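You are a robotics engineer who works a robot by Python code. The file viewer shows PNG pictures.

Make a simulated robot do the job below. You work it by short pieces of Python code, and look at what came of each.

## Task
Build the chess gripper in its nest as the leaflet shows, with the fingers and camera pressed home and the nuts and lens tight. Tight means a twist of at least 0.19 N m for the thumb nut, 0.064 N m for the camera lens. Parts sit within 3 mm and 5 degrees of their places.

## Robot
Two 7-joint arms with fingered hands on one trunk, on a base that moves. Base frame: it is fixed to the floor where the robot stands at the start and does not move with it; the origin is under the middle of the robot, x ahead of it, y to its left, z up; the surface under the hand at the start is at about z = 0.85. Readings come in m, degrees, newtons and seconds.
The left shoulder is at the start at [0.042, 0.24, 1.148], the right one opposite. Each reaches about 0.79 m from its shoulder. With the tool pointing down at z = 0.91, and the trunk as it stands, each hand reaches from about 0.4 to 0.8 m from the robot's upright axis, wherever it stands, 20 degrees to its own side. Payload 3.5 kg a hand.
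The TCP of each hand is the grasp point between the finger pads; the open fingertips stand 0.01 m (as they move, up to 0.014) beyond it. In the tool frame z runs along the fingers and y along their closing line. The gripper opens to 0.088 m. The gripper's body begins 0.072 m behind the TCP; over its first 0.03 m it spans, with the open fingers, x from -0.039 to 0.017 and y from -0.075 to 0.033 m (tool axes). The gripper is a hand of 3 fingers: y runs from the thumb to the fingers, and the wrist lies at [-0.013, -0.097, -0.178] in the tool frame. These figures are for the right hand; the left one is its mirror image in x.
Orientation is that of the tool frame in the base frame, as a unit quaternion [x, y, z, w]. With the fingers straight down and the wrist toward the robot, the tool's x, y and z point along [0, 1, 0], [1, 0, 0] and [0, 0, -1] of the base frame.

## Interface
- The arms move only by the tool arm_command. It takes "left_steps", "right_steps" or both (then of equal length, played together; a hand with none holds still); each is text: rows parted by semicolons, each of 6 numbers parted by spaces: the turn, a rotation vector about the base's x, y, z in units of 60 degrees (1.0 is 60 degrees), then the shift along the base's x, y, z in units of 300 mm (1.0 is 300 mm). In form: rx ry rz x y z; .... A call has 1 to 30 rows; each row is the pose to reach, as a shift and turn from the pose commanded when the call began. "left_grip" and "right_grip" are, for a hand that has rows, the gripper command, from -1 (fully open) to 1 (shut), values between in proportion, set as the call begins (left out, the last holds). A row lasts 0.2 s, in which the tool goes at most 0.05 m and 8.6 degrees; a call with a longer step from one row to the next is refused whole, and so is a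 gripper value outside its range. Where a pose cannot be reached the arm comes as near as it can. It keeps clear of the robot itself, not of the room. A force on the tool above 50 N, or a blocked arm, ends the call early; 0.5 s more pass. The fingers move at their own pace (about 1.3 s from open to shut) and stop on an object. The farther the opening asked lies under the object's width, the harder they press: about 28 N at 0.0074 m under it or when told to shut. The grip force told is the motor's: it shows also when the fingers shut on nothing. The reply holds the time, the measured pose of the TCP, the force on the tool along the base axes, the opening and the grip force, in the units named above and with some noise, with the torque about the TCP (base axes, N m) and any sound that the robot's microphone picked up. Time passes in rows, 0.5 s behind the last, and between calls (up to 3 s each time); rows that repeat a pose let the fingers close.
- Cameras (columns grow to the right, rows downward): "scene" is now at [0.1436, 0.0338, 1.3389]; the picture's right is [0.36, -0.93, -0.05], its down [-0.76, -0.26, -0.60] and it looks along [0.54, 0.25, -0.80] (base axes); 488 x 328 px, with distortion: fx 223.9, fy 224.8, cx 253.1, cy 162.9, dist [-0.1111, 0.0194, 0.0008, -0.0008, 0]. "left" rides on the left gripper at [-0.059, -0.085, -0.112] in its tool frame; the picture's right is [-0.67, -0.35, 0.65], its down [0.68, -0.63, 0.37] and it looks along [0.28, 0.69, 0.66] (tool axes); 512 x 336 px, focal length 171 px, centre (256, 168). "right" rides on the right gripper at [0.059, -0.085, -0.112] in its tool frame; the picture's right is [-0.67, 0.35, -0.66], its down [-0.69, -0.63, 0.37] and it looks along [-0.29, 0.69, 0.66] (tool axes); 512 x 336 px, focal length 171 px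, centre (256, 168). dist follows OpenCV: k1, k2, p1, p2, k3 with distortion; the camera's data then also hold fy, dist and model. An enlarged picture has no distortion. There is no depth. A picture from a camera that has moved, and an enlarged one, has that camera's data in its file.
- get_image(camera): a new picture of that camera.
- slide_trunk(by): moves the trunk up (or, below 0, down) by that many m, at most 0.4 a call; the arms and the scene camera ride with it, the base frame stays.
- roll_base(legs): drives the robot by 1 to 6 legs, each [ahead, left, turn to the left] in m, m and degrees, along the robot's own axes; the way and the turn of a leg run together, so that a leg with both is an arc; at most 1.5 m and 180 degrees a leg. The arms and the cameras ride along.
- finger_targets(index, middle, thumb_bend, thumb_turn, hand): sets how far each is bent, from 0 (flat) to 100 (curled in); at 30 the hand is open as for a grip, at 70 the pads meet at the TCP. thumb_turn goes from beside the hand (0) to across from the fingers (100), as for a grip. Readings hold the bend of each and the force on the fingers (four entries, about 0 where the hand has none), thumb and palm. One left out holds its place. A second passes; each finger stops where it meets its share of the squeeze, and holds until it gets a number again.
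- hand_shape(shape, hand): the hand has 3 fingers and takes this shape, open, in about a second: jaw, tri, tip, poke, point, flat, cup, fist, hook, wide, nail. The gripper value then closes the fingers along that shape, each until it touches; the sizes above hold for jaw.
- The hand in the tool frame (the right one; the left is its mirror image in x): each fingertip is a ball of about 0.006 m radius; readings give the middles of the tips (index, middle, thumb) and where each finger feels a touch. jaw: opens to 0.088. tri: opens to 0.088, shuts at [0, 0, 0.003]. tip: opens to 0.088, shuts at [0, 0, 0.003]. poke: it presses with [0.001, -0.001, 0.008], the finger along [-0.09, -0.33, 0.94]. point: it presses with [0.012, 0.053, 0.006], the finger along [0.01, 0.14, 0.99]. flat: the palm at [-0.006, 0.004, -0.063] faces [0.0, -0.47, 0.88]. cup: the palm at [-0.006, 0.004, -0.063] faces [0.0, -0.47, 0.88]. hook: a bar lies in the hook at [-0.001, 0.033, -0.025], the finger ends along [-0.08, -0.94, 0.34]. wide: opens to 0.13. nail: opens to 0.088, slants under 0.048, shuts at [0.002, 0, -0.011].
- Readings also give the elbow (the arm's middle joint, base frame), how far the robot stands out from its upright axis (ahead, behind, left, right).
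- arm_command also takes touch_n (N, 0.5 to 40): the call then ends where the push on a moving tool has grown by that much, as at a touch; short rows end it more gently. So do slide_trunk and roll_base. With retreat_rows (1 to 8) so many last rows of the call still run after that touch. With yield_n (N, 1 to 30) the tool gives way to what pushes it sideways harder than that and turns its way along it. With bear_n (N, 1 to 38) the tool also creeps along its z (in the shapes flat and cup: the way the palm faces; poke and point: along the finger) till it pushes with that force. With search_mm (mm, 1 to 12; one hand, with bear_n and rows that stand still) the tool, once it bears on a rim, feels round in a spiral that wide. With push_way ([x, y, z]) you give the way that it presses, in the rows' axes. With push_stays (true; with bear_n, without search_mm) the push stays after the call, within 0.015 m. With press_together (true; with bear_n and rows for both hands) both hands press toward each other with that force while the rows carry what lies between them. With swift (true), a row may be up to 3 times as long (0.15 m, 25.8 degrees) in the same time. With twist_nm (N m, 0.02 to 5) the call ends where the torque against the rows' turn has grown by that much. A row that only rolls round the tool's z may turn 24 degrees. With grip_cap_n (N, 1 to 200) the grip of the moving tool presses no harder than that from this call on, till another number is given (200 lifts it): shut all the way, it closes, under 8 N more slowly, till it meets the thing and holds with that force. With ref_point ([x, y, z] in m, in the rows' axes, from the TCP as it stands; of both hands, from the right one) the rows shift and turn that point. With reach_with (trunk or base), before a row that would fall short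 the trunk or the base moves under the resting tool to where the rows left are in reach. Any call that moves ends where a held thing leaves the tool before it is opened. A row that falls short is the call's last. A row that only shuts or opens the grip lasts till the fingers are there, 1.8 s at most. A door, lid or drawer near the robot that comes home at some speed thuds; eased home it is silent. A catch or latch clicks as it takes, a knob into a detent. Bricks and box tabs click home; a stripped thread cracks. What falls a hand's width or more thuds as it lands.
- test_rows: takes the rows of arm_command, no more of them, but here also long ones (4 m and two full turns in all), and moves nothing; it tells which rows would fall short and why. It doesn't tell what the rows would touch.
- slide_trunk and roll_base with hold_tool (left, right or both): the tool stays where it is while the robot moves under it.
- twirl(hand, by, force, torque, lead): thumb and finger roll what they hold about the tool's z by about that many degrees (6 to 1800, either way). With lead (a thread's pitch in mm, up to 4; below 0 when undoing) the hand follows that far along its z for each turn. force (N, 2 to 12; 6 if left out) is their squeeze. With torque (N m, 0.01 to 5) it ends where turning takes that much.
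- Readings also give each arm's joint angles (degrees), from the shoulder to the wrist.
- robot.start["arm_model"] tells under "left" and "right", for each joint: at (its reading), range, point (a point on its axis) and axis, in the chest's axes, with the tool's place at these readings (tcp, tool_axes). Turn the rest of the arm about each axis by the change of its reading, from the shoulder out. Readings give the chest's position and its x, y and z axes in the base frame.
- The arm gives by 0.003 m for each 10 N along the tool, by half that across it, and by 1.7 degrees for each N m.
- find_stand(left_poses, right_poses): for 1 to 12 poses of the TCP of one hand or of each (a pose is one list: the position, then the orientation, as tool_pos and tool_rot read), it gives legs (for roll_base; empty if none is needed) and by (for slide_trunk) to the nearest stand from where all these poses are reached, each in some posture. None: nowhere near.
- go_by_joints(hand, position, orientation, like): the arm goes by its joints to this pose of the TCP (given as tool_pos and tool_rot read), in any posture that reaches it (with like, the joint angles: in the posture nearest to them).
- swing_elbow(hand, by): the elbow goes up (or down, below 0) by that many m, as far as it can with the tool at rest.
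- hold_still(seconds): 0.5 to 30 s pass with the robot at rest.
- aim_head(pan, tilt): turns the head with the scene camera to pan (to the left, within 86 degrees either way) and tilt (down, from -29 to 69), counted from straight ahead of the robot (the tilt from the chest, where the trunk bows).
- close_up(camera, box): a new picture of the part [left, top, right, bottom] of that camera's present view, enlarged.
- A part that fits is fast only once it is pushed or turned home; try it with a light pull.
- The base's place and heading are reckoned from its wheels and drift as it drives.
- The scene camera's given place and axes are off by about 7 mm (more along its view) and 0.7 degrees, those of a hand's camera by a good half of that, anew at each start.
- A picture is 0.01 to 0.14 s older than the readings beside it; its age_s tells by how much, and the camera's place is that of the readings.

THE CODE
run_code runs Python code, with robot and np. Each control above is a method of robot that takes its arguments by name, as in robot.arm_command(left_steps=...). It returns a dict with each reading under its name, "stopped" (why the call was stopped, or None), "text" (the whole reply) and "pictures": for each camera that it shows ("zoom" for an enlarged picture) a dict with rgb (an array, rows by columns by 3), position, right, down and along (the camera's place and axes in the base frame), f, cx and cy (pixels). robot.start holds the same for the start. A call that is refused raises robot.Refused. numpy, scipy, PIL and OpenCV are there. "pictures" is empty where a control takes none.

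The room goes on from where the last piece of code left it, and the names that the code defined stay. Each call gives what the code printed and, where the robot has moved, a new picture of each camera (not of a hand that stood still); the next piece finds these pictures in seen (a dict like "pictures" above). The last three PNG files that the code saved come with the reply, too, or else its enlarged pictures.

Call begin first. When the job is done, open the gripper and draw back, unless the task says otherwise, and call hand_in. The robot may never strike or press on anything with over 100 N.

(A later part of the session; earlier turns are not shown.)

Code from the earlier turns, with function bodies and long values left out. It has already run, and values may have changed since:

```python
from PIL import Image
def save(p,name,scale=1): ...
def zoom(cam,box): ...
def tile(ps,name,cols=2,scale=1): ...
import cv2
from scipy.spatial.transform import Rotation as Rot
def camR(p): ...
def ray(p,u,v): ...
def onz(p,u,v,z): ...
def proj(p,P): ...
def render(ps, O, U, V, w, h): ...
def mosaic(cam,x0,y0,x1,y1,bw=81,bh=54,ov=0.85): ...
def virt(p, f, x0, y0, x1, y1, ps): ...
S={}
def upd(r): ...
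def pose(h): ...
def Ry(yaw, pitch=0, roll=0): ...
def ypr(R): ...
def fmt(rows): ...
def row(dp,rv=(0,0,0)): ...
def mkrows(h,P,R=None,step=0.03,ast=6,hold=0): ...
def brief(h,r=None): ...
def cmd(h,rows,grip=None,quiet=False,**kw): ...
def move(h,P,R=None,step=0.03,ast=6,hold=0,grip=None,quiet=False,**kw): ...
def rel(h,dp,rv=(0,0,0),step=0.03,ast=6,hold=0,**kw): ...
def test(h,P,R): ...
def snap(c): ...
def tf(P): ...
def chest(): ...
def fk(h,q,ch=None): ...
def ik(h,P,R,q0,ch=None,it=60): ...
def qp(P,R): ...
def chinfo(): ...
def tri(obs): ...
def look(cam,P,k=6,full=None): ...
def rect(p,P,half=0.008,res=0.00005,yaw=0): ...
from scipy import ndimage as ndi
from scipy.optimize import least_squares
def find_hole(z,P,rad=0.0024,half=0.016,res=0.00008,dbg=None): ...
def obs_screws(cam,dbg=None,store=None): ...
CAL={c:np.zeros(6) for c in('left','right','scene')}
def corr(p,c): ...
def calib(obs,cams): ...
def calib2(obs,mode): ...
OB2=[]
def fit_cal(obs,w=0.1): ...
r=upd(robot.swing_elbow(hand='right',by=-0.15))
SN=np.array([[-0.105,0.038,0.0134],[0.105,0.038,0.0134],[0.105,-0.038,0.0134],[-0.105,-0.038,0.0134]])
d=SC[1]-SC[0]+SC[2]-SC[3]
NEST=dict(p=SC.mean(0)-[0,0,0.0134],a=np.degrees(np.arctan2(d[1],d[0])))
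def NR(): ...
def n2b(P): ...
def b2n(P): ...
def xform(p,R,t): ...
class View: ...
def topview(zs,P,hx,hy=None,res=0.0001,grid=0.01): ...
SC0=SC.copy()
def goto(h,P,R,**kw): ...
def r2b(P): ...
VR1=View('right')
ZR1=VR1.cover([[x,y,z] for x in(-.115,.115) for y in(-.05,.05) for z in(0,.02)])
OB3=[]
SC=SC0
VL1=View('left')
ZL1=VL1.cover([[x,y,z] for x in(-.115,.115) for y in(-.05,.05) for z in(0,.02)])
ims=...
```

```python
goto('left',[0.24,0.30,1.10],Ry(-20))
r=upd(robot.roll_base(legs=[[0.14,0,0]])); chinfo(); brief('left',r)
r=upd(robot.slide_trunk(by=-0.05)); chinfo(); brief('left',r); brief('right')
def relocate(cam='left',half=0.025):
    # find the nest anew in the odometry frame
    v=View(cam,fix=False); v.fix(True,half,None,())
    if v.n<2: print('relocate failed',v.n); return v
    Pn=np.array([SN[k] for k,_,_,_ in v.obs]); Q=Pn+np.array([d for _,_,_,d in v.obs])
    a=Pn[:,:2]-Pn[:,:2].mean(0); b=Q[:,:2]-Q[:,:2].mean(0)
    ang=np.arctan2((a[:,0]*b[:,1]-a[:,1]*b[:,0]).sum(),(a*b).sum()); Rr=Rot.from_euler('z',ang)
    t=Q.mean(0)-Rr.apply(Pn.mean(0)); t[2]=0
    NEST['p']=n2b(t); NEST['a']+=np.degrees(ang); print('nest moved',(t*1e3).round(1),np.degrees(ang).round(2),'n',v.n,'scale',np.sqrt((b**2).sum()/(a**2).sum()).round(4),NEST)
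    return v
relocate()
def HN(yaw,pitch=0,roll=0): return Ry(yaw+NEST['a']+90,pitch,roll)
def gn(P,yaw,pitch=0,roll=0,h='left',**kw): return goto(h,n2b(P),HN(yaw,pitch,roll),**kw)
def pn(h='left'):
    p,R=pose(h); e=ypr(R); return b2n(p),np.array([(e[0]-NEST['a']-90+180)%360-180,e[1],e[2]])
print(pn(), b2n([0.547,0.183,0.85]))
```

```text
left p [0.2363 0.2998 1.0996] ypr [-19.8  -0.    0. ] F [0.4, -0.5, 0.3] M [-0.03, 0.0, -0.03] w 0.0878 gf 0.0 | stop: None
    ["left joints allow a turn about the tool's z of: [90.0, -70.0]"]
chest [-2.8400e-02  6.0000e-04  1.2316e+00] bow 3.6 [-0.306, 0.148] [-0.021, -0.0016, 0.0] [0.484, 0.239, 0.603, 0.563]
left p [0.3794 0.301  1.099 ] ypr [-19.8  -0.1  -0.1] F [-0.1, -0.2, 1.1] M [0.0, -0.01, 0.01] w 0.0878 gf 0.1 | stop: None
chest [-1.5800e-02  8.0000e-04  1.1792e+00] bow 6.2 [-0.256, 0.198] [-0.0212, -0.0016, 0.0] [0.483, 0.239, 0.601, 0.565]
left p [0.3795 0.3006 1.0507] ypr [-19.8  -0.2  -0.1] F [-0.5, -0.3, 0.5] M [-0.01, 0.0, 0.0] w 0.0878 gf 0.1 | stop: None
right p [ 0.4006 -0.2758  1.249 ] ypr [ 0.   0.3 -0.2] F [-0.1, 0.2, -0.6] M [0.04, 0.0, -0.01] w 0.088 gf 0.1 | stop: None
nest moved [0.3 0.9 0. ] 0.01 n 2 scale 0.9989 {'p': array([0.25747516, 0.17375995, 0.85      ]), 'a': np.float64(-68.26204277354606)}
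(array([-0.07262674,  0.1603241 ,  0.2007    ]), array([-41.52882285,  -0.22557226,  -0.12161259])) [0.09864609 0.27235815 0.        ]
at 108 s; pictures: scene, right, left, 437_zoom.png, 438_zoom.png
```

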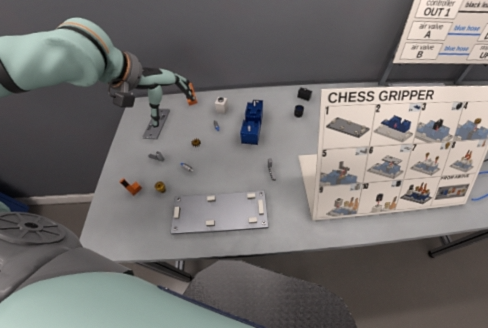

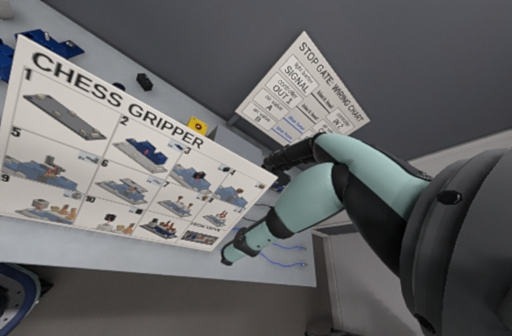

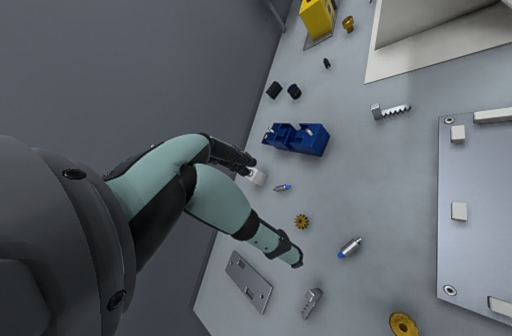

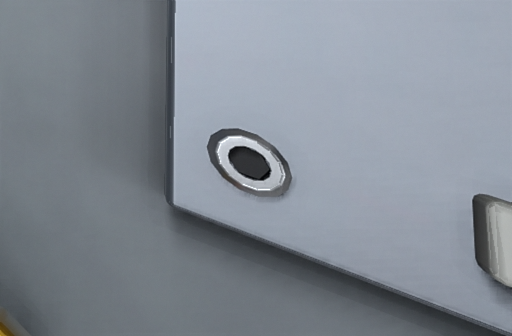

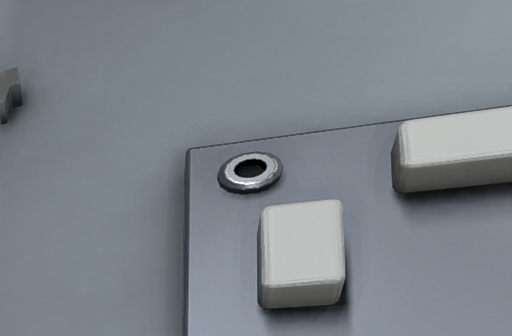

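```python
HB=[[0.10+x,0.29+y,z] for x in(-.05,.05) for y in(-.09,.11) for z in(0,.06)]
gn([0.06,0.20,0.15],-30,hold=2)
V1=View('left'); Z1=V1.cover(HB)
gn([0.09,0.30,0.16],-100,hold=2)
V2=View('left'); Z2=V2.cover(HB)
print(V1.full['position'],V2.full['position'],len(Z1),len(Z2))
tile([topview(Z,[0.10,0.285,0.04],0.06,0.11,0.00016) for Z in(Z1,Z2)],'a.png',2)
```

```text
left p [0.4665 0.1939 0.9981] ypr [-8.4  0.1 -0.1] F [-0.7, -0.3, -0.1] M [-0.01, 0.01, 0.01] w 0.0878 gf 0.1 | stop: None
    ["left joints allow a turn about the tool's z of: [130.0, -50.0]"]
left NO SCREWS
left p [0.5685 0.1981 1.0103] ypr [-78.3   0.1   0.1] F [0.0, 0.2, -0.2] M [-0.04, 0.03, -0.02] w 0.0878 gf 0.1 | stop: None
    ["left joints allow a turn about the tool's z of: [40.0, -150.0]"]
left screws [(1, [-0.6, 0.7])] corr [ 0.3 -0.3  0.3] [ 0.01 -0.01 -0.02] res px 0.02
[0.06621079 0.09537689 0.26211688] [-0.0031657   0.25429605  0.27426534] 4 12
at 114 s; pictures: scene, left, a.png
```

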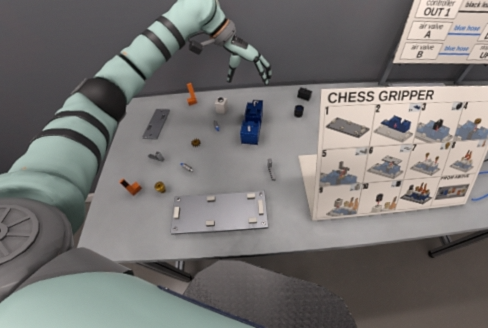

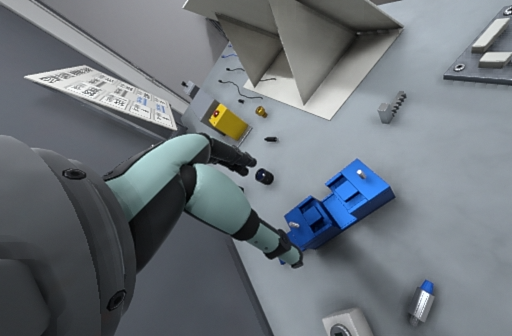

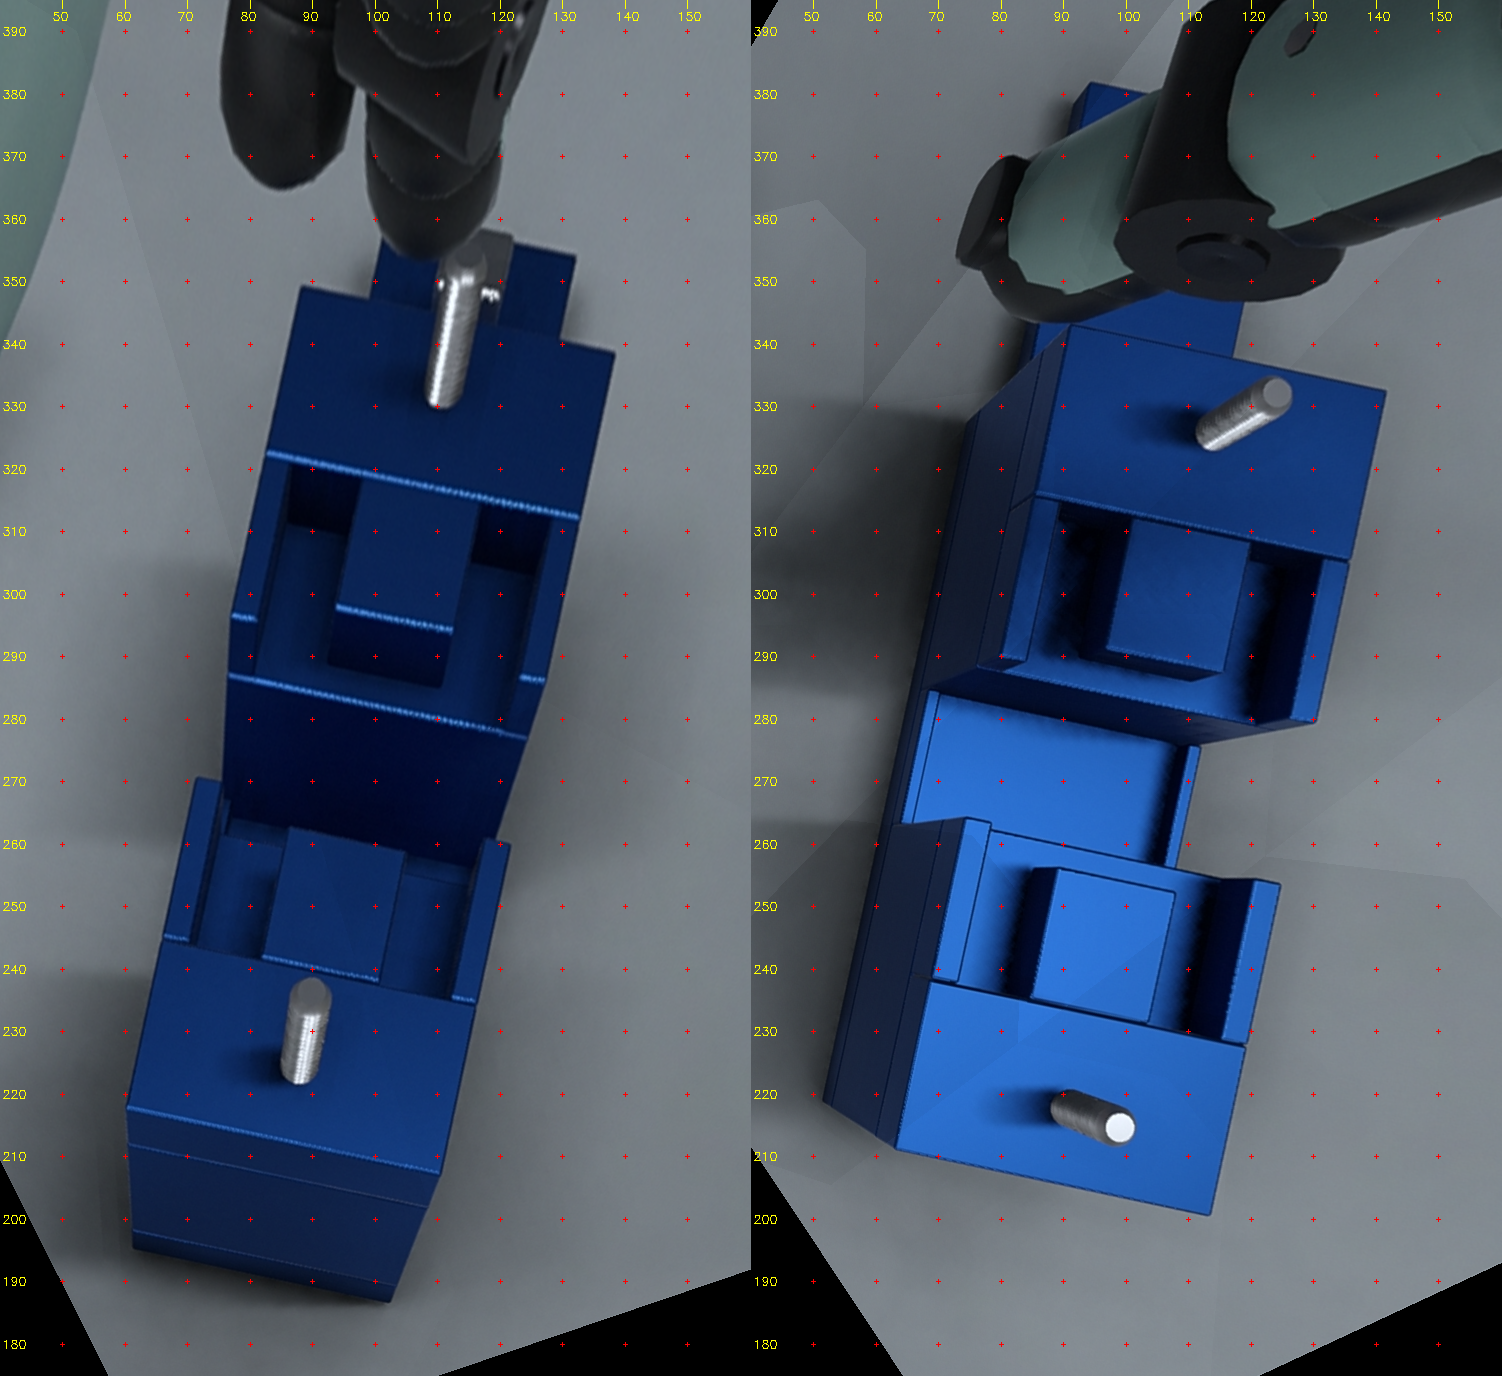

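```python
def tv(P,hx,hy,res): return lambda i,j: np.array([P[0]-hx+i*res,P[1]+hy-j*res,P[2]])
def trirays(rs):
    A_=np.zeros((3,3)); b=np.zeros(3); Ms=[]
    for o,Q in rs:
        d=(Q-o)/np.linalg.norm(Q-o); M=np.eye(3)-np.outer(d,d); A_+=M; b+=M@o; Ms.append((M,o))
    X=np.linalg.solve(A_,b); return X,max(np.linalg.norm(M@(X-o)) for M,o in Ms)
def atz(o,Q,z): return o+(Q-o)*(z-o[2])/(Q[2]-o[2])
g=tv([0.10,0.285,0.04],0.06,0.11,0.00016); o1=V1.full['position']; o2=V2.full['position']
pts=dict(nl=((127,1106),(145,1148)),nr=((440,1172),(460,1215)),fl=((302,286),(320,325)),fr=((616,352),(635,391)),bnl=((134,1248),(72,1102)),s1=((311,995),(369,1127)),s2=((463,258),(526,392)),wall=((196,777),(214,818)),wallr=((511,843),(529,884)),blk=((289,827),(307,868)),blkr=((405,851),(424,892)),floor=((229,675),(227,667)),wall2=((232,615),(250,655)),blk2=((336,607),(355,648)))
X={}
for k,(a,b) in pts.items():
    X[k],e=trirays([(o1,g(*a)),(o2,g(*b))]); print(k,(X[k]*1e3).round(1),round(e*1e3,2))
c=(X['nl']+X['nr']+X['fl']+X['fr'])/4; ax=X['nl']+X['nr']-X['fl']-X['fr']; ha=np.degrees(np.arctan2(ax[1],ax[0])); print(c,ha)
RH=Rot.from_euler('z',ha,degrees=True)
def hl(P): return (RH.inv().apply(P-[c[0],c[1],0])*1e3).round(1)
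for k in X: print(k,hl(X[k]))
zt=c[2]
for k,(i,j,z) in dict(chwall_in=(240,822,zt),chend=(183,981,zt),chwall_in_r=(503,880,zt),s1base=(317,1106,zt),lip_a=(178,690,0.009),lip_b=(189,692,0.009),lip_c=(437,745,0.009),lip_d=(448,748,0.009),tongue=(340,83,0.008)).items():
    print(k,hl(atz(o2,g(i,j),z)))
```

```text
nl [ 60.6 213.   49.2] 0.02
nr [108.7 202.7  49.6] 0.17
fl [ 87.6 339.7  48.5] 0.17
fr [136.  329.4  48.6] 0.25
bnl [ 60.6 212.8   1.2] 0.01
s1 [ 87.2 219.1  66.6] 0.25
s2 [108.9 323.   66.9] 0.63
wall [ 71.2 263.7  48.9] 0.08
wallr [119.6 253.6  49. ] 0.12
blk [ 85.5 256.   48.9] 0.09
blkr [103.4 252.3  49. ] 0.17
floor [ 76.8 288.5  38.3] 0.09
wall2 [ 76.8 288.8  48.7] 0.12
blk2 [ 92.8 289.8  49. ] 0.17
[0.09821081 0.2712215  0.04895699] -102.10763907104693
nl [ 64.8 -24.6  49.2]
nr [64.8 24.6 49.6]
fl [-64.7 -24.7  48.5]
fr [-64.8  24.7  48.6]
bnl [ 65.  -24.5   1.2]
s1 [53.3  0.1 66.6]
s2 [-52.9  -0.5  66.9]
wall [ 13.  -24.8  48.9]
wallr [12.8 24.6 49. ]
blk [17.5 -9.2 48.9]
blkr [17.4  9.  49. ]
floor [-12.4 -24.6  38.3]
wall2 [-12.7 -24.6  48.7]
blk2 [-17.1  -9.2  49. ]
chwall_in [ 12.7 -20.7  49. ]
chend [ 38.5 -24.2  49. ]
chwall_in_r [13.  20.7 49. ]
s1base [53.  0. 49.]
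lip_a [-12.8 -23.4   9. ]
lip_b [-12.8 -21.4   9. ]
lip_c [-12.9  24.5   9. ]
lip_d [-12.7  26.6   9. ]
tongue [-127.1  -17.5    8. ]
at 114 s; pictures: none, as the robot has not moved
```

```python
def pr_n(h='left'):
    p,e=pn(h); print(h,'nest',(p*1e3).round(1),e.round(1),'F',NR().inv().apply(S[h+'_contact_force']).round(1),'M',NR().inv().apply(S[h+'_moment']).round(2),'w',S[h+'_gripper_width'],'gf',S[h+'_finger_force'],'| stop:',S.get('stopped'))
def extra(r):
    ex=[l for l in r['text'].split('\n') if not any(l.startswith(s) for s in('time_s','left_','right_','trunk travel','robot x','stands out','chest','head pan'))]
    if ex: print('   ',ex)
def gn(P,yaw,pitch=0,roll=0,h='left',check=True,**kw):
    r=(goto if check else move)(h,n2b(P),HN(yaw,pitch,roll),quiet=True,**kw); pr_n(h); extra(r); return r
def rn(d,rv=(0,0,0),h='left',say=True,**kw):
    r=rel(h,NR().apply(d),NR().apply(rv),quiet=True,**kw)
    if say: pr_n(h); extra(r)
    return r
G=np.array([c[0],c[1],0])+RH.apply([-0.024,0,0.033]); print(G)
gn(G+[0,0,0.06],ha,hold=1)
gn(G,ha,step=0.01,touch_n=5)
V=View('left',fix=False); Z=V.cover([G+[x,y,z] for x in(-.05,.05) for y in(-.05,.05) for z in(-.02,.02)],k=3)
save(V.full,'a.png',2)
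```

```text
[0.10324479 0.29468763 0.033     ]
left nest [101.1 295.7  93. ] [-102.1   -0.2   -0.2] F [ 0.5 -0.2  0.2] M [-0.01  0.03  0.02] w 0.0878 gf 0.1 | stop: None
    ["left joints allow a turn about the tool's z of: [30.0, -150.0]"]
left nest [104.4 296.2  32.7] [-102.1    0.2   -0. ] F [-0.7 -0.4  0.6] M [-0.02  0.03  0.  ] w 0.0878 gf 0.0 | stop: None
    ["left joints allow a turn about the tool's z of: [30.0, -190.0]"]
at 117 s; pictures: scene, left, a.png
```

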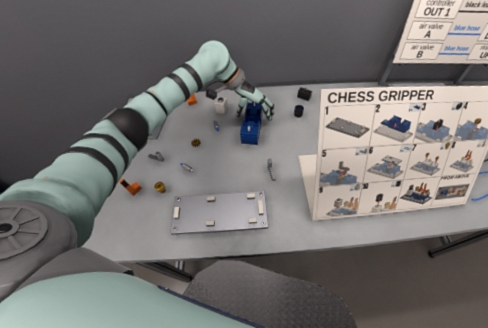

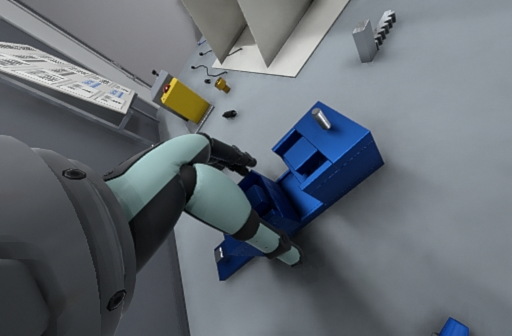

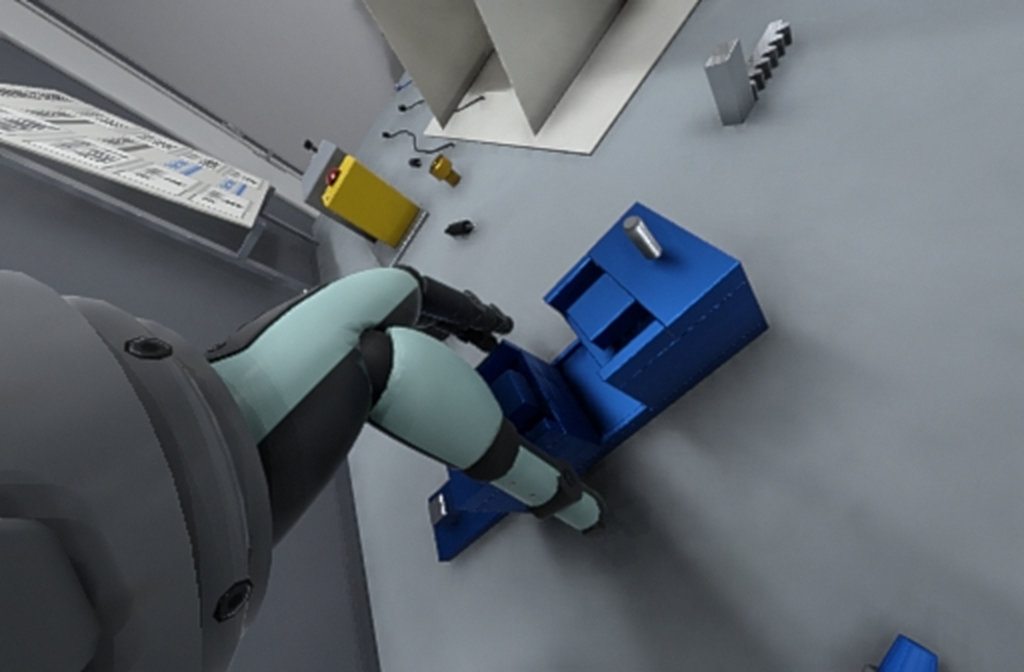

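```python
class Model:
    def __init__(s): s.boxes=[]; s.segs=[]; s.cyl=[]
    def box(s,x,y,z,edges=True):
        lo=np.array([x[0],y[0],z[0]])*1e-3; hi=np.array([x[1],y[1],z[1]])*1e-3; lo,hi=np.minimum(lo,hi),np.maximum(lo,hi); s.boxes.append((lo,hi))
        if edges:
            for a in range(3):
                b,c=(a+1)%3,(a+2)%3
                for i in(lo,hi):
                    for j in(lo,hi):
                        p=np.zeros(3); p[b]=i[b]; p[c]=j[c]; q=p.copy(); p[a]=lo[a]; q[a]=hi[a]; s.segs.append((p,q))
        return s
    def poly(s,pts,close=False):
        pts=np.array(pts,float)*1e-3
        for i in range(len(pts)-(0 if close else 1)): s.segs.append((pts[i],pts[(i+1)%len(pts)]))
        return s
    def circle(s,x,y,z,r,n=24): return s.poly([[x+r*np.cos(t),y+r*np.sin(t),z] for t in np.linspace(0,2*np.pi,n,endpoint=False)],True)
    def cylinder(s,x,y,z0,z1,r,rings=(1,)):
        s.cyl.append(np.array([x,y,z0,z1,r])*1e-3)
        for k in rings: s.circle(x,y,(z0,z1)[k],r)
        return s
    def inside(s,P,m=0.):
        ins=np.zeros(P.shape[:-1],bool)
        for lo,hi in s.boxes: ins|=((P>lo+m)&(P<hi-m)).all(-1)
        for x,y,z0,z1,r in s.cyl: ins|=(np.hypot(P[...,0]-x,P[...,1]-y)<r-m)&(P[...,2]>z0+m)&(P[...,2]<z1-m)
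        return ins
    def samples(s,o,ds=0.001):
        segs=list(s.segs); nb=len(segs)
        for x,y,z0,z1,r in s.cyl:
            d=np.array([o[0]-x,o[1]-y]); L=np.linalg.norm(d)
            if L>r*1.2:
                for sg in(-1,1):
                    a=np.arctan2(d[1],d[0])+sg*np.arccos(r/L); segs.append((np.array([x+r*np.cos(a),y+r*np.sin(a),z0]),np.array([x+r*np.cos(a),y+r*np.sin(a),z1])))
        P=[];T=[]
        for p,q in segs:
            L=np.linalg.norm(q-p); n=max(1,int(L/ds)); t=(np.arange(n)+0.5)/n
            if L>0.004: t=t[(t*L>0.0007)&((1-t)*L>0.0007)]
            P.append(p+t[:,None]*(q-p)); T.append(np.tile((q-p)/L,(len(t),1)))
        P=np.concatenate(P); T=np.concatenate(T)
        # drop edges lying in flat faces or inside
        a=np.cross(T,[0.0,0,1]); bad=np.linalg.norm(a,axis=1)<1e-6; a[bad]=[1,0,0]; a/=np.linalg.norm(a,axis=1)[:,None]; b=np.cross(T,a)
        cnt=sum(s.inside(P+1e-4*(i*a+j*b)).astype(int) for i in(-1,1) for j in(-1,1))
        axal=np.abs(T).max(1)>0.9999
        ok=~(axal&((cnt==4)|((cnt==2)&s.isbox(P)))); P,T=P[ok],T[ok]
        return P,T
    def isbox(s,P):
        k=np.zeros(len(P),bool)
        for lo,hi in s.boxes:
            on=(np.abs(P-lo)<1e-7)|(np.abs(P-hi)<1e-7); k|=(on.sum(1)>=2)&((P>lo-1e-7)&(P<hi+1e-7)).all(1)
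        return k
    def hidden(s,P,o):
        d=o-P; d/=np.linalg.norm(d,axis=1)[:,None]; hid=np.zeros(len(P),bool); dd=np.where(np.abs(d)<1e-9,1e-9,d)
        for lo,hi in s.boxes:
            t1=(lo+5e-5-P)/dd; t2=(hi-5e-5-P)/dd; tn=np.minimum(t1,t2).max(1); tf_=np.maximum(t1,t2).min(1); hid|=(tf_>np.maximum(tn,0))
        for x,y,z0,z1,r in s.cyl:
            r=r*0.97; px=P[:,0]-x; py=P[:,1]-y; A_=d[:,0]**2+d[:,1]**2+1e-12; B_=px*d[:,0]+py*d[:,1]; D_=B_**2-A_*(px**2+py**2-r*r); sq=np.sqrt(np.maximum(D_,0))
            ta=(z0+5e-5-P[:,2])/dd[:,2]; tb=(z1-5e-5-P[:,2])/dd[:,2]
            tn=np.maximum((-B_-sq)/A_,np.minimum(ta,tb)); tf_=np.minimum((-B_+sq)/A_,np.maximum(ta,tb)); hid|=(D_>0)&(tf_>np.maximum(tn,0))
        return hid
def PR(x): return Rot.from_rotvec([np.radians(x[4]),np.radians(x[5]),0])*Rot.from_euler('z',x[3],degrees=True)   # x=[X,Y,Z(m),yaw,tiltX,tiltY]
def PT(x,P): return PR(x).apply(P)+x[:3]
def vcam(zs,P,half,res):
    # one virtual upright pinhole picture looking at P
    o=np.asarray(zs[0]['position']); a=P-o; D=np.linalg.norm(a); a=a/D
    r=np.cross(a,[0,0,1.]); r=r/np.linalg.norm(r) if np.linalg.norm(r)>0.15 else np.array([1.,0,0])-a*a[0]; r/=np.linalg.norm(r); d=np.cross(a,r)
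    hx,hy=(half,half) if np.isscalar(half) else half
    w=int(2*hx/res)+1; h=int(2*hy/res)+1
    im=render(zs,P-r*res*(w-1)/2-d*res*(h-1)/2,r*res,d*res,w,h)
    return dict(rgb=im,position=o,right=r,down=d,along=a,f=D/res,cx=(w-1)/2,cy=(h-1)/2,res=res)
def vis(M,x,v,occ=(),ds=0.001):
    ol=PR(x).inv().apply(v['position']-x[:3]); P,T=M.samples(ol,ds); ok=~M.hidden(P,ol)
    for M2,x2 in occ:
        Ri=PR(x2).inv(); ok&=~M2.hidden(Ri.apply(PT(x,P)-x2[:3]),Ri.apply(v['position']-x2[:3]))
    return P[ok],T[ok]
def draw(v,items,im=None,occ=(),ds=0.001):
    im=v['rgb'].copy() if im is None else im
    for M,x,col in items:
        P,T=vis(M,np.asarray(x,float),v,occ,ds)
        for u in proj(v,PT(np.asarray(x,float),P)):
            i,j=int(round(u[0])),int(round(u[1]))
            if 0<=i<im.shape[1]-1 and 0<=j<im.shape[0]-1: im[j,i]=col; im[j+1,i]=col; im[j,i+1]=col; im[max(j-1,0),i]=col; im[j,max(i-1,0)]=col
    return im
def bright(im,g=0.6): return (255*(im/255.)**g).astype(np.uint8)
def fit(M,x0,vs,sig=(5,5,1,3,1,1),ws=(2.5,1.5,0.8,0.5),occ=(),say=True,ds=0.001,thr=1.0):
    x0=np.array(x0,float); x=x0.copy(); sg=np.array(sig,float)*np.array([1e-3]*3+[1]*3); sg=np.maximum(sg,1e-7)
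    for v in vs:
        if 'g' not in v:
            f=cv2.GaussianBlur(np.sqrt(v['rgb'].astype(np.float32)+4)*16,(0,0),max(1.0,0.00014/v['res']))
            v['g']=(cv2.Sobel(f,-1,1,0,ksize=3)/8,cv2.Sobel(f,-1,0,1,ksize=3)/8); v['ok']=ndi.binary_erosion(ndi.binary_fill_holes(v['rgb'].sum(2)>0),iterations=4)
    for w in ws:
        data=[]
        for v in vs:
            P,T=vis(M,x,v,occ,ds); u=proj(v,PT(x,P)); t=proj(v,PT(x,P+T*1e-4))-u; t/=np.linalg.norm(t,axis=1)[:,None]+1e-12; n=np.c_[-t[:,1],t[:,0]]
            wp=w*1e-3/v['res']; ss=np.arange(-wp,wp+.01,0.25); U=(u[:,None]+n[:,None]*ss[None,:,None]).astype(np.float32)
            gx=cv2.remap(v['g'][0],U[...,0],U[...,1],cv2.INTER_LINEAR); gy=cv2.remap(v['g'][1],U[...,0],U[...,1],cv2.INTER_LINEAR)
            gn_=np.linalg.norm(gx*n[:,0,None,None]+gy*n[:,1,None,None],axis=2); gt=np.linalg.norm(gx*t[:,0,None,None]+gy*t[:,1,None,None],axis=2)
            okm=v['ok'].astype(np.float32)*(1-v['mask'] if 'mask' in v else 1)
            sc=(gn_-1.5*gt)*(cv2.remap(okm.astype(np.float32),U[...,0],U[...,1],cv2.INTER_NEAREST))*(1-0.4*(ss/wp)**2)
            k=sc.argmax(1); m=(sc.max(1)>thr)&(k>0)&(k<len(ss)-1)
            data.append((v,P[m],n[m],(u+n*ss[k][:,None])[m],np.sqrt(np.clip(sc.max(1)[m]/6,0.2,1))))
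        def res(y):
            xx=x0+y*sg
            return np.concatenate([((proj(v,PT(xx,P))-e)*n).sum(1)*v['res']*1e3*wt/0.3 for v,P,n,e,wt in data if len(P)])
        y=(x-x0)/sg
        for it in range(6):
            r=res(y); W=1/(1+(r*0.3/(w*0.25))**2); J=np.stack([(res(y+np.eye(6)[i]*1e-3)-r)/1e-3 for i in range(6)],1); W=W*0.15
            Hs=J.T@(J*W[:,None])+np.eye(6); y=y-np.linalg.solve(Hs,J.T@(W*r)+y)
        x=x0+y*sg
    if say: print('fit',(x[:3]*1e3).round(2),x[3:].round(2),'n',[len(d[1]) for d in data],'mad',(np.median(np.abs(r))*0.3).round(3),'sd',(np.sqrt(np.diag(np.linalg.inv(Hs)))*np.array(sig)).round(2))
    return x
HM=Model()
HM.box((-65,65),(-25,25),(0,8)).box((-127,-65),(-18,18),(0,8))
for s_ in(-1,1):
    HM.box((s_*12.6,s_*65),(-25,25),(8,38)).box((s_*38.5,s_*65),(-25,25),(38,48)).box((s_*17.2,s_*38.5),(-9.2,9.2),(38,48))
    for t_ in(-1,1): HM.box((s_*12.6,s_*38.5),(t_*20.8,t_*25),(38,48))
    HM.cylinder(s_*53,0,48,66,3,rings=())
v1=vcam(Z1,np.array([0.1,0.285,0.03]),(0.06,0.09),0.00016); v2=vcam(Z2,np.array([0.1,0.285,0.03]),(0.11,0.06),0.00016)
xh=fit(HM,[c[0],c[1],0.0005,ha,0,0],[v1,v2])
tile([draw(v,[(HM,xh,(255,255,0))],bright(v['rgb'])) for v in(v2,)],'a.png',1)
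tile([draw(v,[(HM,xh,(255,255,0))],bright(v['rgb'])) for v in(v1,)],'b.png',1)
```

```text
fit [ 98.33 271.12   0.83] [-1.0203e+02 -7.0000e-02 -2.1000e-01] n [1065, 1322] mad 0.089 sd [0.07 0.06 0.08 0.04 0.07 0.09]
at 117 s; pictures: a.png, b.png
```

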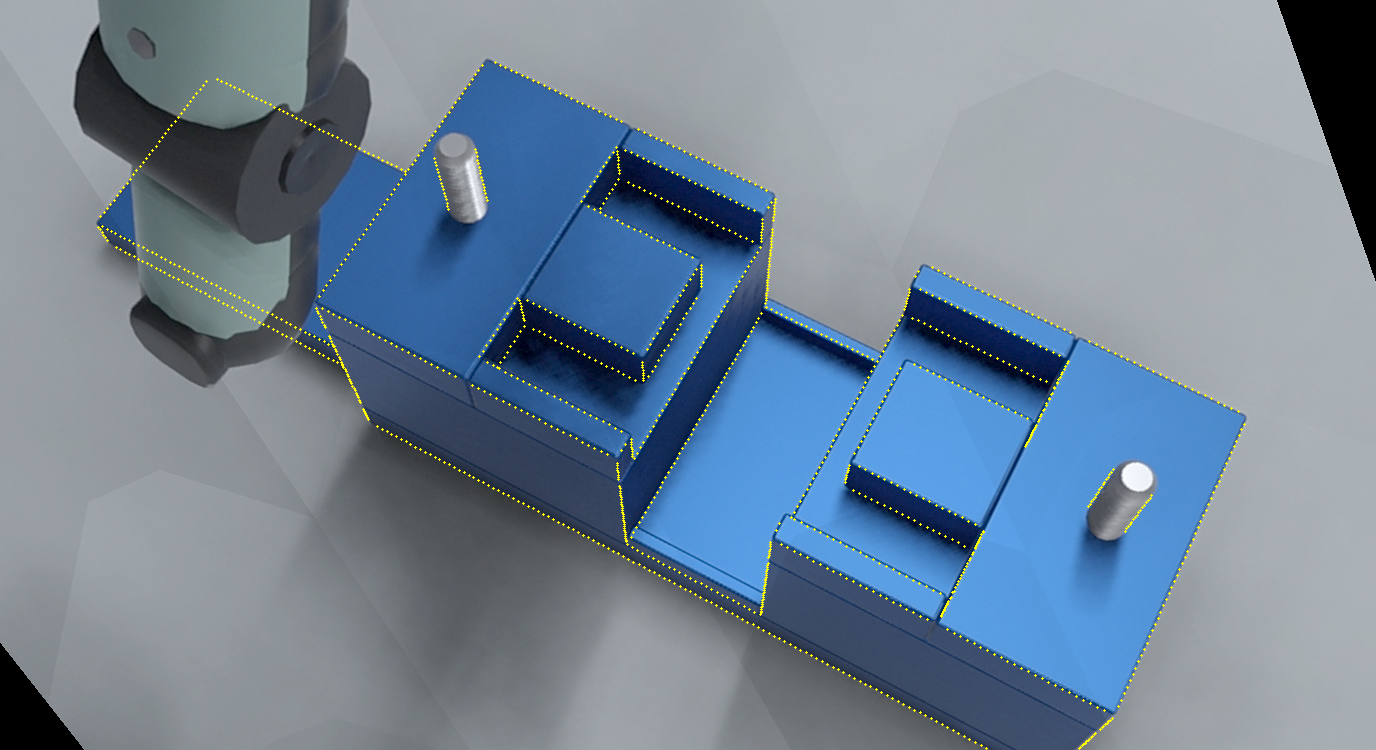

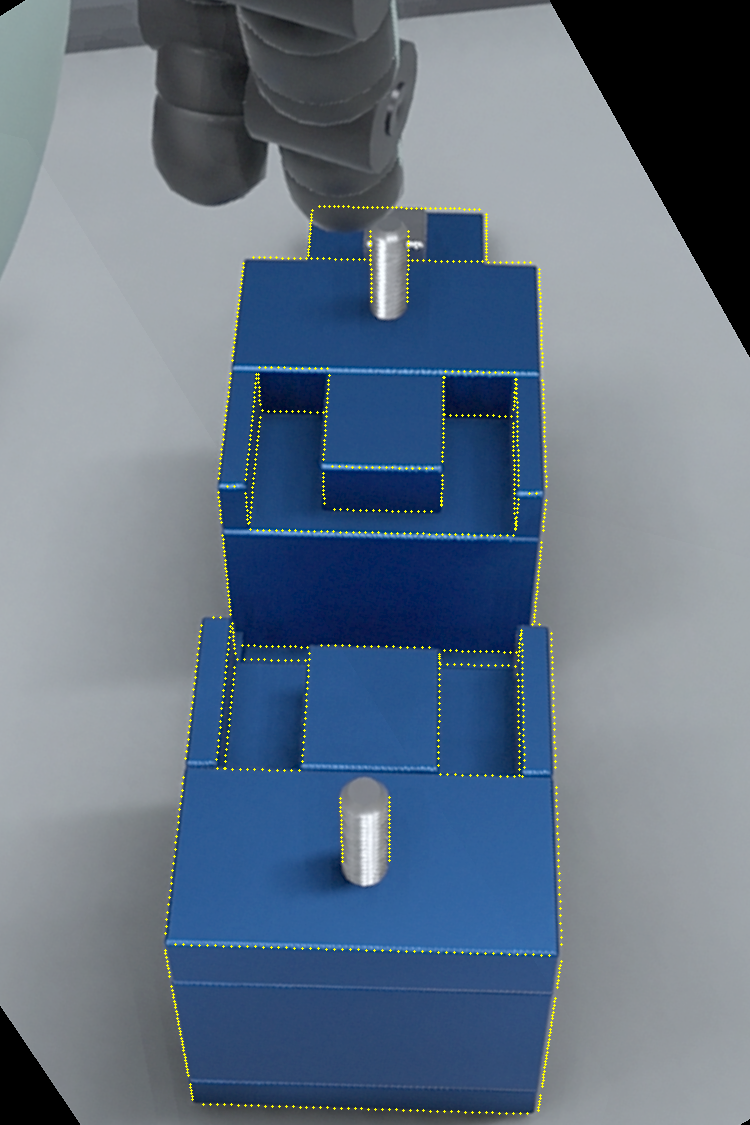

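```python
def settle(P,yaw,pitch=0,roll=0,h='left',tol=0.0004,n=3,say=True):
    for i in range(n):
        upd(robot.hold_still(seconds=0.5)); p,e=pn(h)
        ang=np.degrees((HN(yaw,pitch,roll)*pose(h)[1].inv()).magnitude())
        if np.linalg.norm(p-P)<tol and ang<0.3: break
        move(h,n2b(P),HN(yaw,pitch,roll),step=0.005,ast=3,hold=1,quiet=True)
    if say: pr_n(h)
def grip(v,h='left',n=1,**kw):
    r=cmd(h,[row([0,0,0])]*n,grip=v,quiet=True,**kw); pr_n(h); extra(r); print('   bend',S[h+'_bend'],'ff',S[h+'_finger forces'],'tips',(np.array(S[h+'_fingertips'])*1e3).round(1).tolist()); return r
settle(G,ha)
grip(1,n=3,grip_cap_n=26)
p_grip,e_grip=pn()
rn([0,0,0.02],step=0.005,hold=2)
def bbox(M,x):
    lo=np.min([b[0] for b in M.boxes]+[[c_[0]-c_[4],c_[1]-c_[4],c_[2]] for c_ in M.cyl],0); hi=np.max([b[1] for b in M.boxes]+[[c_[0]+c_[4],c_[1]+c_[4],c_[3]] for c_ in M.cyl],0)
    return PT(np.asarray(x,float),np.array([[a,b,c_] for a in(lo[0]-.004,hi[0]+.004) for b in(lo[1]-.004,hi[1]+.004) for c_ in(lo[2]-.004,hi[2]+.004)]))
def shot(V,M,x,k=6,res=0.00012):
    B_=bbox(M,x); Z=V.cover(B_,k); P=B_.mean(0)
    v=vcam(Z,P,0.002,res); uv=np.abs(proj(v,B_)-[v['cx'],v['cy']]).max(0)*res
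    return vcam(Z,P,tuple(np.minimum(uv,0.12)),res)
V=View('left',fix=False); x0=xh+np.r_[pn()[0]-p_grip,0,0,0]
v=shot(V,HM,x0,k=4,res=0.00018); x1=fit(HM,x0,[v],sig=(3,3,3,3,3,3)); print(x0)
Image.fromarray(draw(v,[(HM,x1,(255,255,0))],bright(v['rgb']))).save('a.png')
```

```text
left nest [103.7 294.9  33.7] [-1.016e+02  2.000e-01 -1.000e-01] F [ 0.3 -0.4 -0.7] M [ 0.02 -0.05 -0.01] w 0.0878 gf 0.0 | stop: None
left nest [103.5 295.   33.4] [-1.016e+02  2.000e-01 -1.000e-01] F [-1.8  0.9  0.8] M [-0.02 -0.03 -0.04] w 0.0385 gf 26.5 | stop: None
    ["left joints allow a turn about the tool's z of: [30.0, -190.0]"]
   bend [52.0, 51.0, 55.0, 100.0] ff [15.3, 9.4, 0.1, 0.0, 26.3, 0.0] tips [[-4.5, 25.8, 2.7], [9.4, 27.6, 2.0], [-0.8, -29.5, 2.1]]
left nest [105.5 294.9  52.3] [-1.016e+02  2.000e-01 -1.000e-01] F [ 0.2  1.1 -5.4] M [ 0.03 -0.01  0.02] w 0.0376 gf 26.9 | stop: None
    ["left joints allow a turn about the tool's z of: [30.0, -190.0]"]
fit [100.32 272.08  19.26] [-100.65    0.95   -0.41] n [439] mad 0.178 sd [0.24 0.14 0.29 0.13 0.19 0.34]
[ 1.00357203e-01  2.71067292e-01  1.97342708e-02 -1.02030311e+02
 -7.41074689e-02 -2.14103683e-01]
at 124 s; pictures: scene, left, a.png
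```

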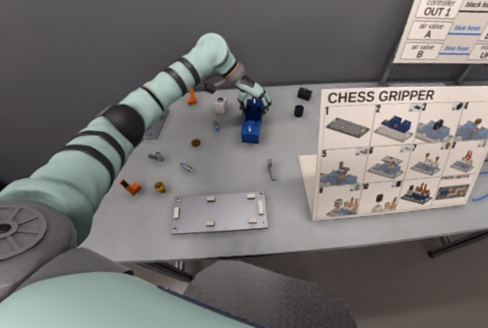

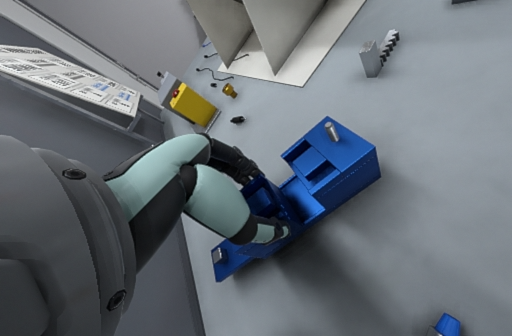

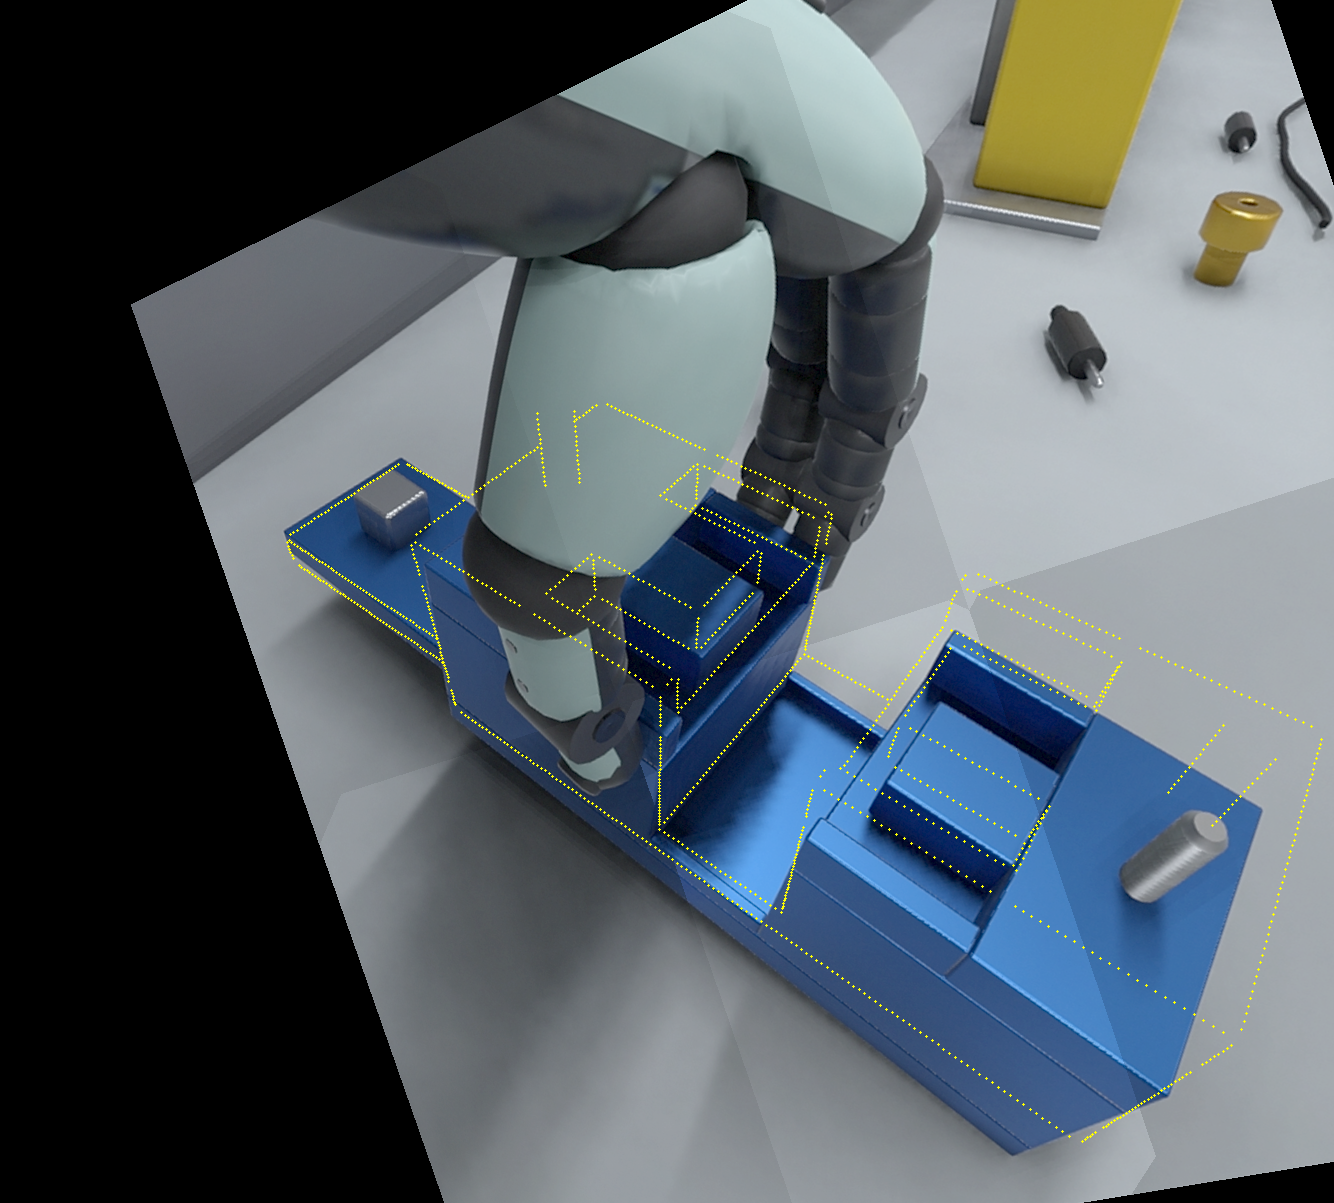

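```python
def pnp(v,corrs,x0):
    P=np.array([c_[0] for c_ in corrs])*1e-3; u=np.array([c_[1] for c_ in corrs],float)
    s=least_squares(lambda x:(proj(v,PT(x,P))-u).ravel(),x0,x_scale=[1e-3]*3+[1]*3); print('pnp',(s.x[:3]*1e3).round(1),s.x[3:].round(1),np.abs(s.fun).max().round(1)); return s.x
x1=pnp(v,[((65,-25,48),(1169,1094)),((65,25,48),(1261,808)),((65,-25,0),(1014,1154)),((12.6,25,48),(952,632)),((12.6,-25,48),(808,838)),((-127,-18,8),(286,534)),((-127,18,8),(401,459)),((-65,-25,0),(452,712))],x0)
x1=fit(HM,x1,[v],sig=(3,3,3,3,3,3),ws=(1,0.6,0.5))
print(PT(x1,np.array([[65,25,0],[65,-25,0],[-127,0,0],[-65,25,0],[-65,-25,0]])*1e-3).round(4))
r=upd(robot.hold_still(seconds=1)); print('\n'.join(l for l in r['text'].split('\n') if l.startswith('left')))
Ph,Rh=pose('left'); tips=b2n(Rh.apply(S['left_fingertips'])+Ph); print((PR(x1).inv().apply(tips-x1[:3])*1e3).round(1))
Vs=View('scene',fix=False); vs=shot(Vs,HM,x1,res=0.00025)
Image.fromarray(bright(vs['rgb'])).save('a.png')
```

```text
pnp [101.3 275.6   6.5] [-101.1    6.5   -1.1] 4.6
fit [100.79 275.71   7.23] [-101.24    6.41   -1.28] n [1273] mad 0.096 sd [0.09 0.06 0.11 0.06 0.09 0.12]
[[ 1.127e-01  2.075e-01 -2.000e-04]
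 [ 6.370e-02  2.172e-01 -2.000e-04]
 [ 1.254e-01  3.995e-01  2.170e-02]
 [ 1.379e-01  3.342e-01  1.460e-02]
 [ 8.890e-02  3.439e-01  1.460e-02]]
left_tool_pos: [0.5705, 0.1849, 0.9022]
left_tool_rot: [0.996, 0.088, -0.001, 0.002]
left_contact_force: [0.0, -0.2, -5.8]
left_mean force: [0.14, 0.4, -5.72]
left_moment: [-0.02, 0.0, 0.01]
left_gripper_width: 0.0376
left_finger_force: 26.4
left_shape: jaw
left_bend: [51.0, 51.0, 55.0, 100.0]
left_finger forces: [16.4, 9.0, 0.0, 0.1, 25.4, 0.1]
left_fingertips: [[-0.0045, 0.0258, 0.0027], [0.0101, 0.0268, 0.0039], [-0.0008, -0.0295, 0.0021]]
left_touch: [[-0.0047, 0.0243, 0.0032], [0.0099, 0.0235, 0.0042], [0.0002, -0.0261, 0.0019]]
left_joint angles: [60.1, 39.2, -35.8, 61.6, 116.9, -91.1, -33.2]
left_elbow: [0.2872, 0.3669, 1.0666]
[[-19.8  26.7  40.4]
 [-34.1  27.9  37.5]
 [-23.9 -28.5  40.3]]
at 125 s; pictures: scene, a.png
```

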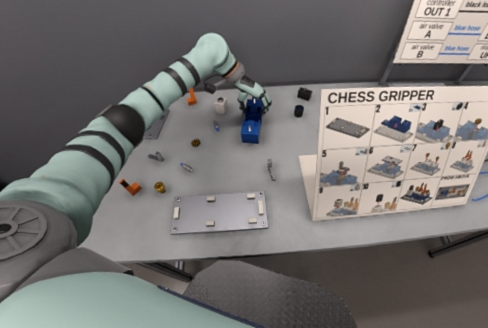

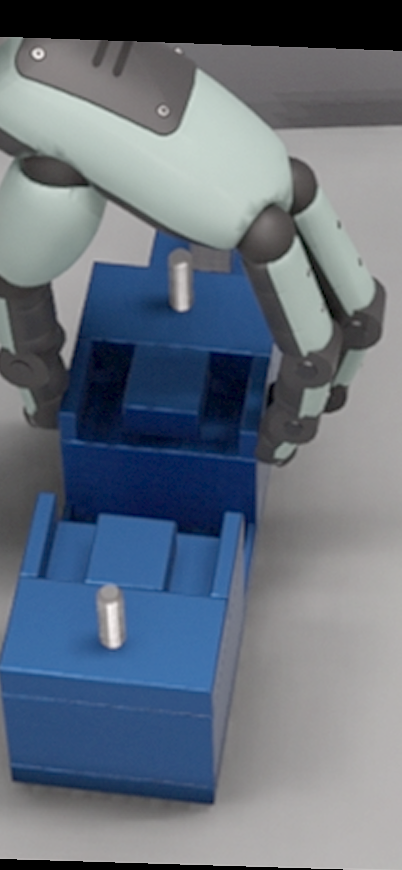

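```python
def tips_in(x,h='left'):
    Ph,Rh=pose(h); tips=b2n(Rh.apply(S[h+'_fingertips'])+Ph); return (PR(x).inv().apply(tips-x[:3])*1e3).round(1).tolist()
upd(robot.hold_still(seconds=1))
V=View('left',fix=False); v=shot(V,HM,x1,k=3,res=0.0002); x2=fit(HM,x1,[v],sig=(3,3,3,3,3,3)); print(tips_in(x2)); pr_n()
rn([0,0,-0.008],step=0.002,hold=1)
V=View('left',fix=False); x3=x2.copy(); x3[2]=0.002; x3[4:]*=0.2; x3[1]-=0.003; v=shot(V,HM,x3,k=3,res=0.0002); x3=fit(HM,x3,[v],sig=(3,3,3,3,3,3),ws=(4,2.5,1.5,0.8,0.5)); print(tips_in(x3))
Image.fromarray(draw(v,[(HM,x3,(255,255,0))],bright(v['rgb']))).save('a.png')
```

```text
fit [100.94 275.66   7.12] [-101.26    6.34   -1.27] n [1266] mad 0.102 sd [0.09 0.06 0.11 0.06 0.08 0.11]
[[-19.8, 26.6, 40.5], [-34.1, 27.7, 37.6], [-23.9, -28.7, 40.4]]
left nest [105.6 294.9  52.2] [-1.016e+02  2.000e-01 -1.000e-01] F [-0.3  1.9 -5.4] M [-0.03  0.01  0.01] w 0.0376 gf 26.0 | stop: None
left nest [105.  293.8  46. ] [-101.6    0.2   -0.2] F [ 0.2 -0.6 -4.6] M [0.   0.03 0.01] w 0.0376 gf 26.2 | stop: None
    ["left joints allow a turn about the tool's z of: [30.0, -190.0]"]
fit [100.79 273.39   1.89] [-102.      1.76   -0.45] n [1241] mad 0.1 sd [0.09 0.06 0.11 0.06 0.09 0.11]
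[[-17.8, 25.8, 40.9], [-30.8, 26.5, 39.5], [-21.2, -29.5, 41.3]]
at 128 s; pictures: scene, left, a.png
```

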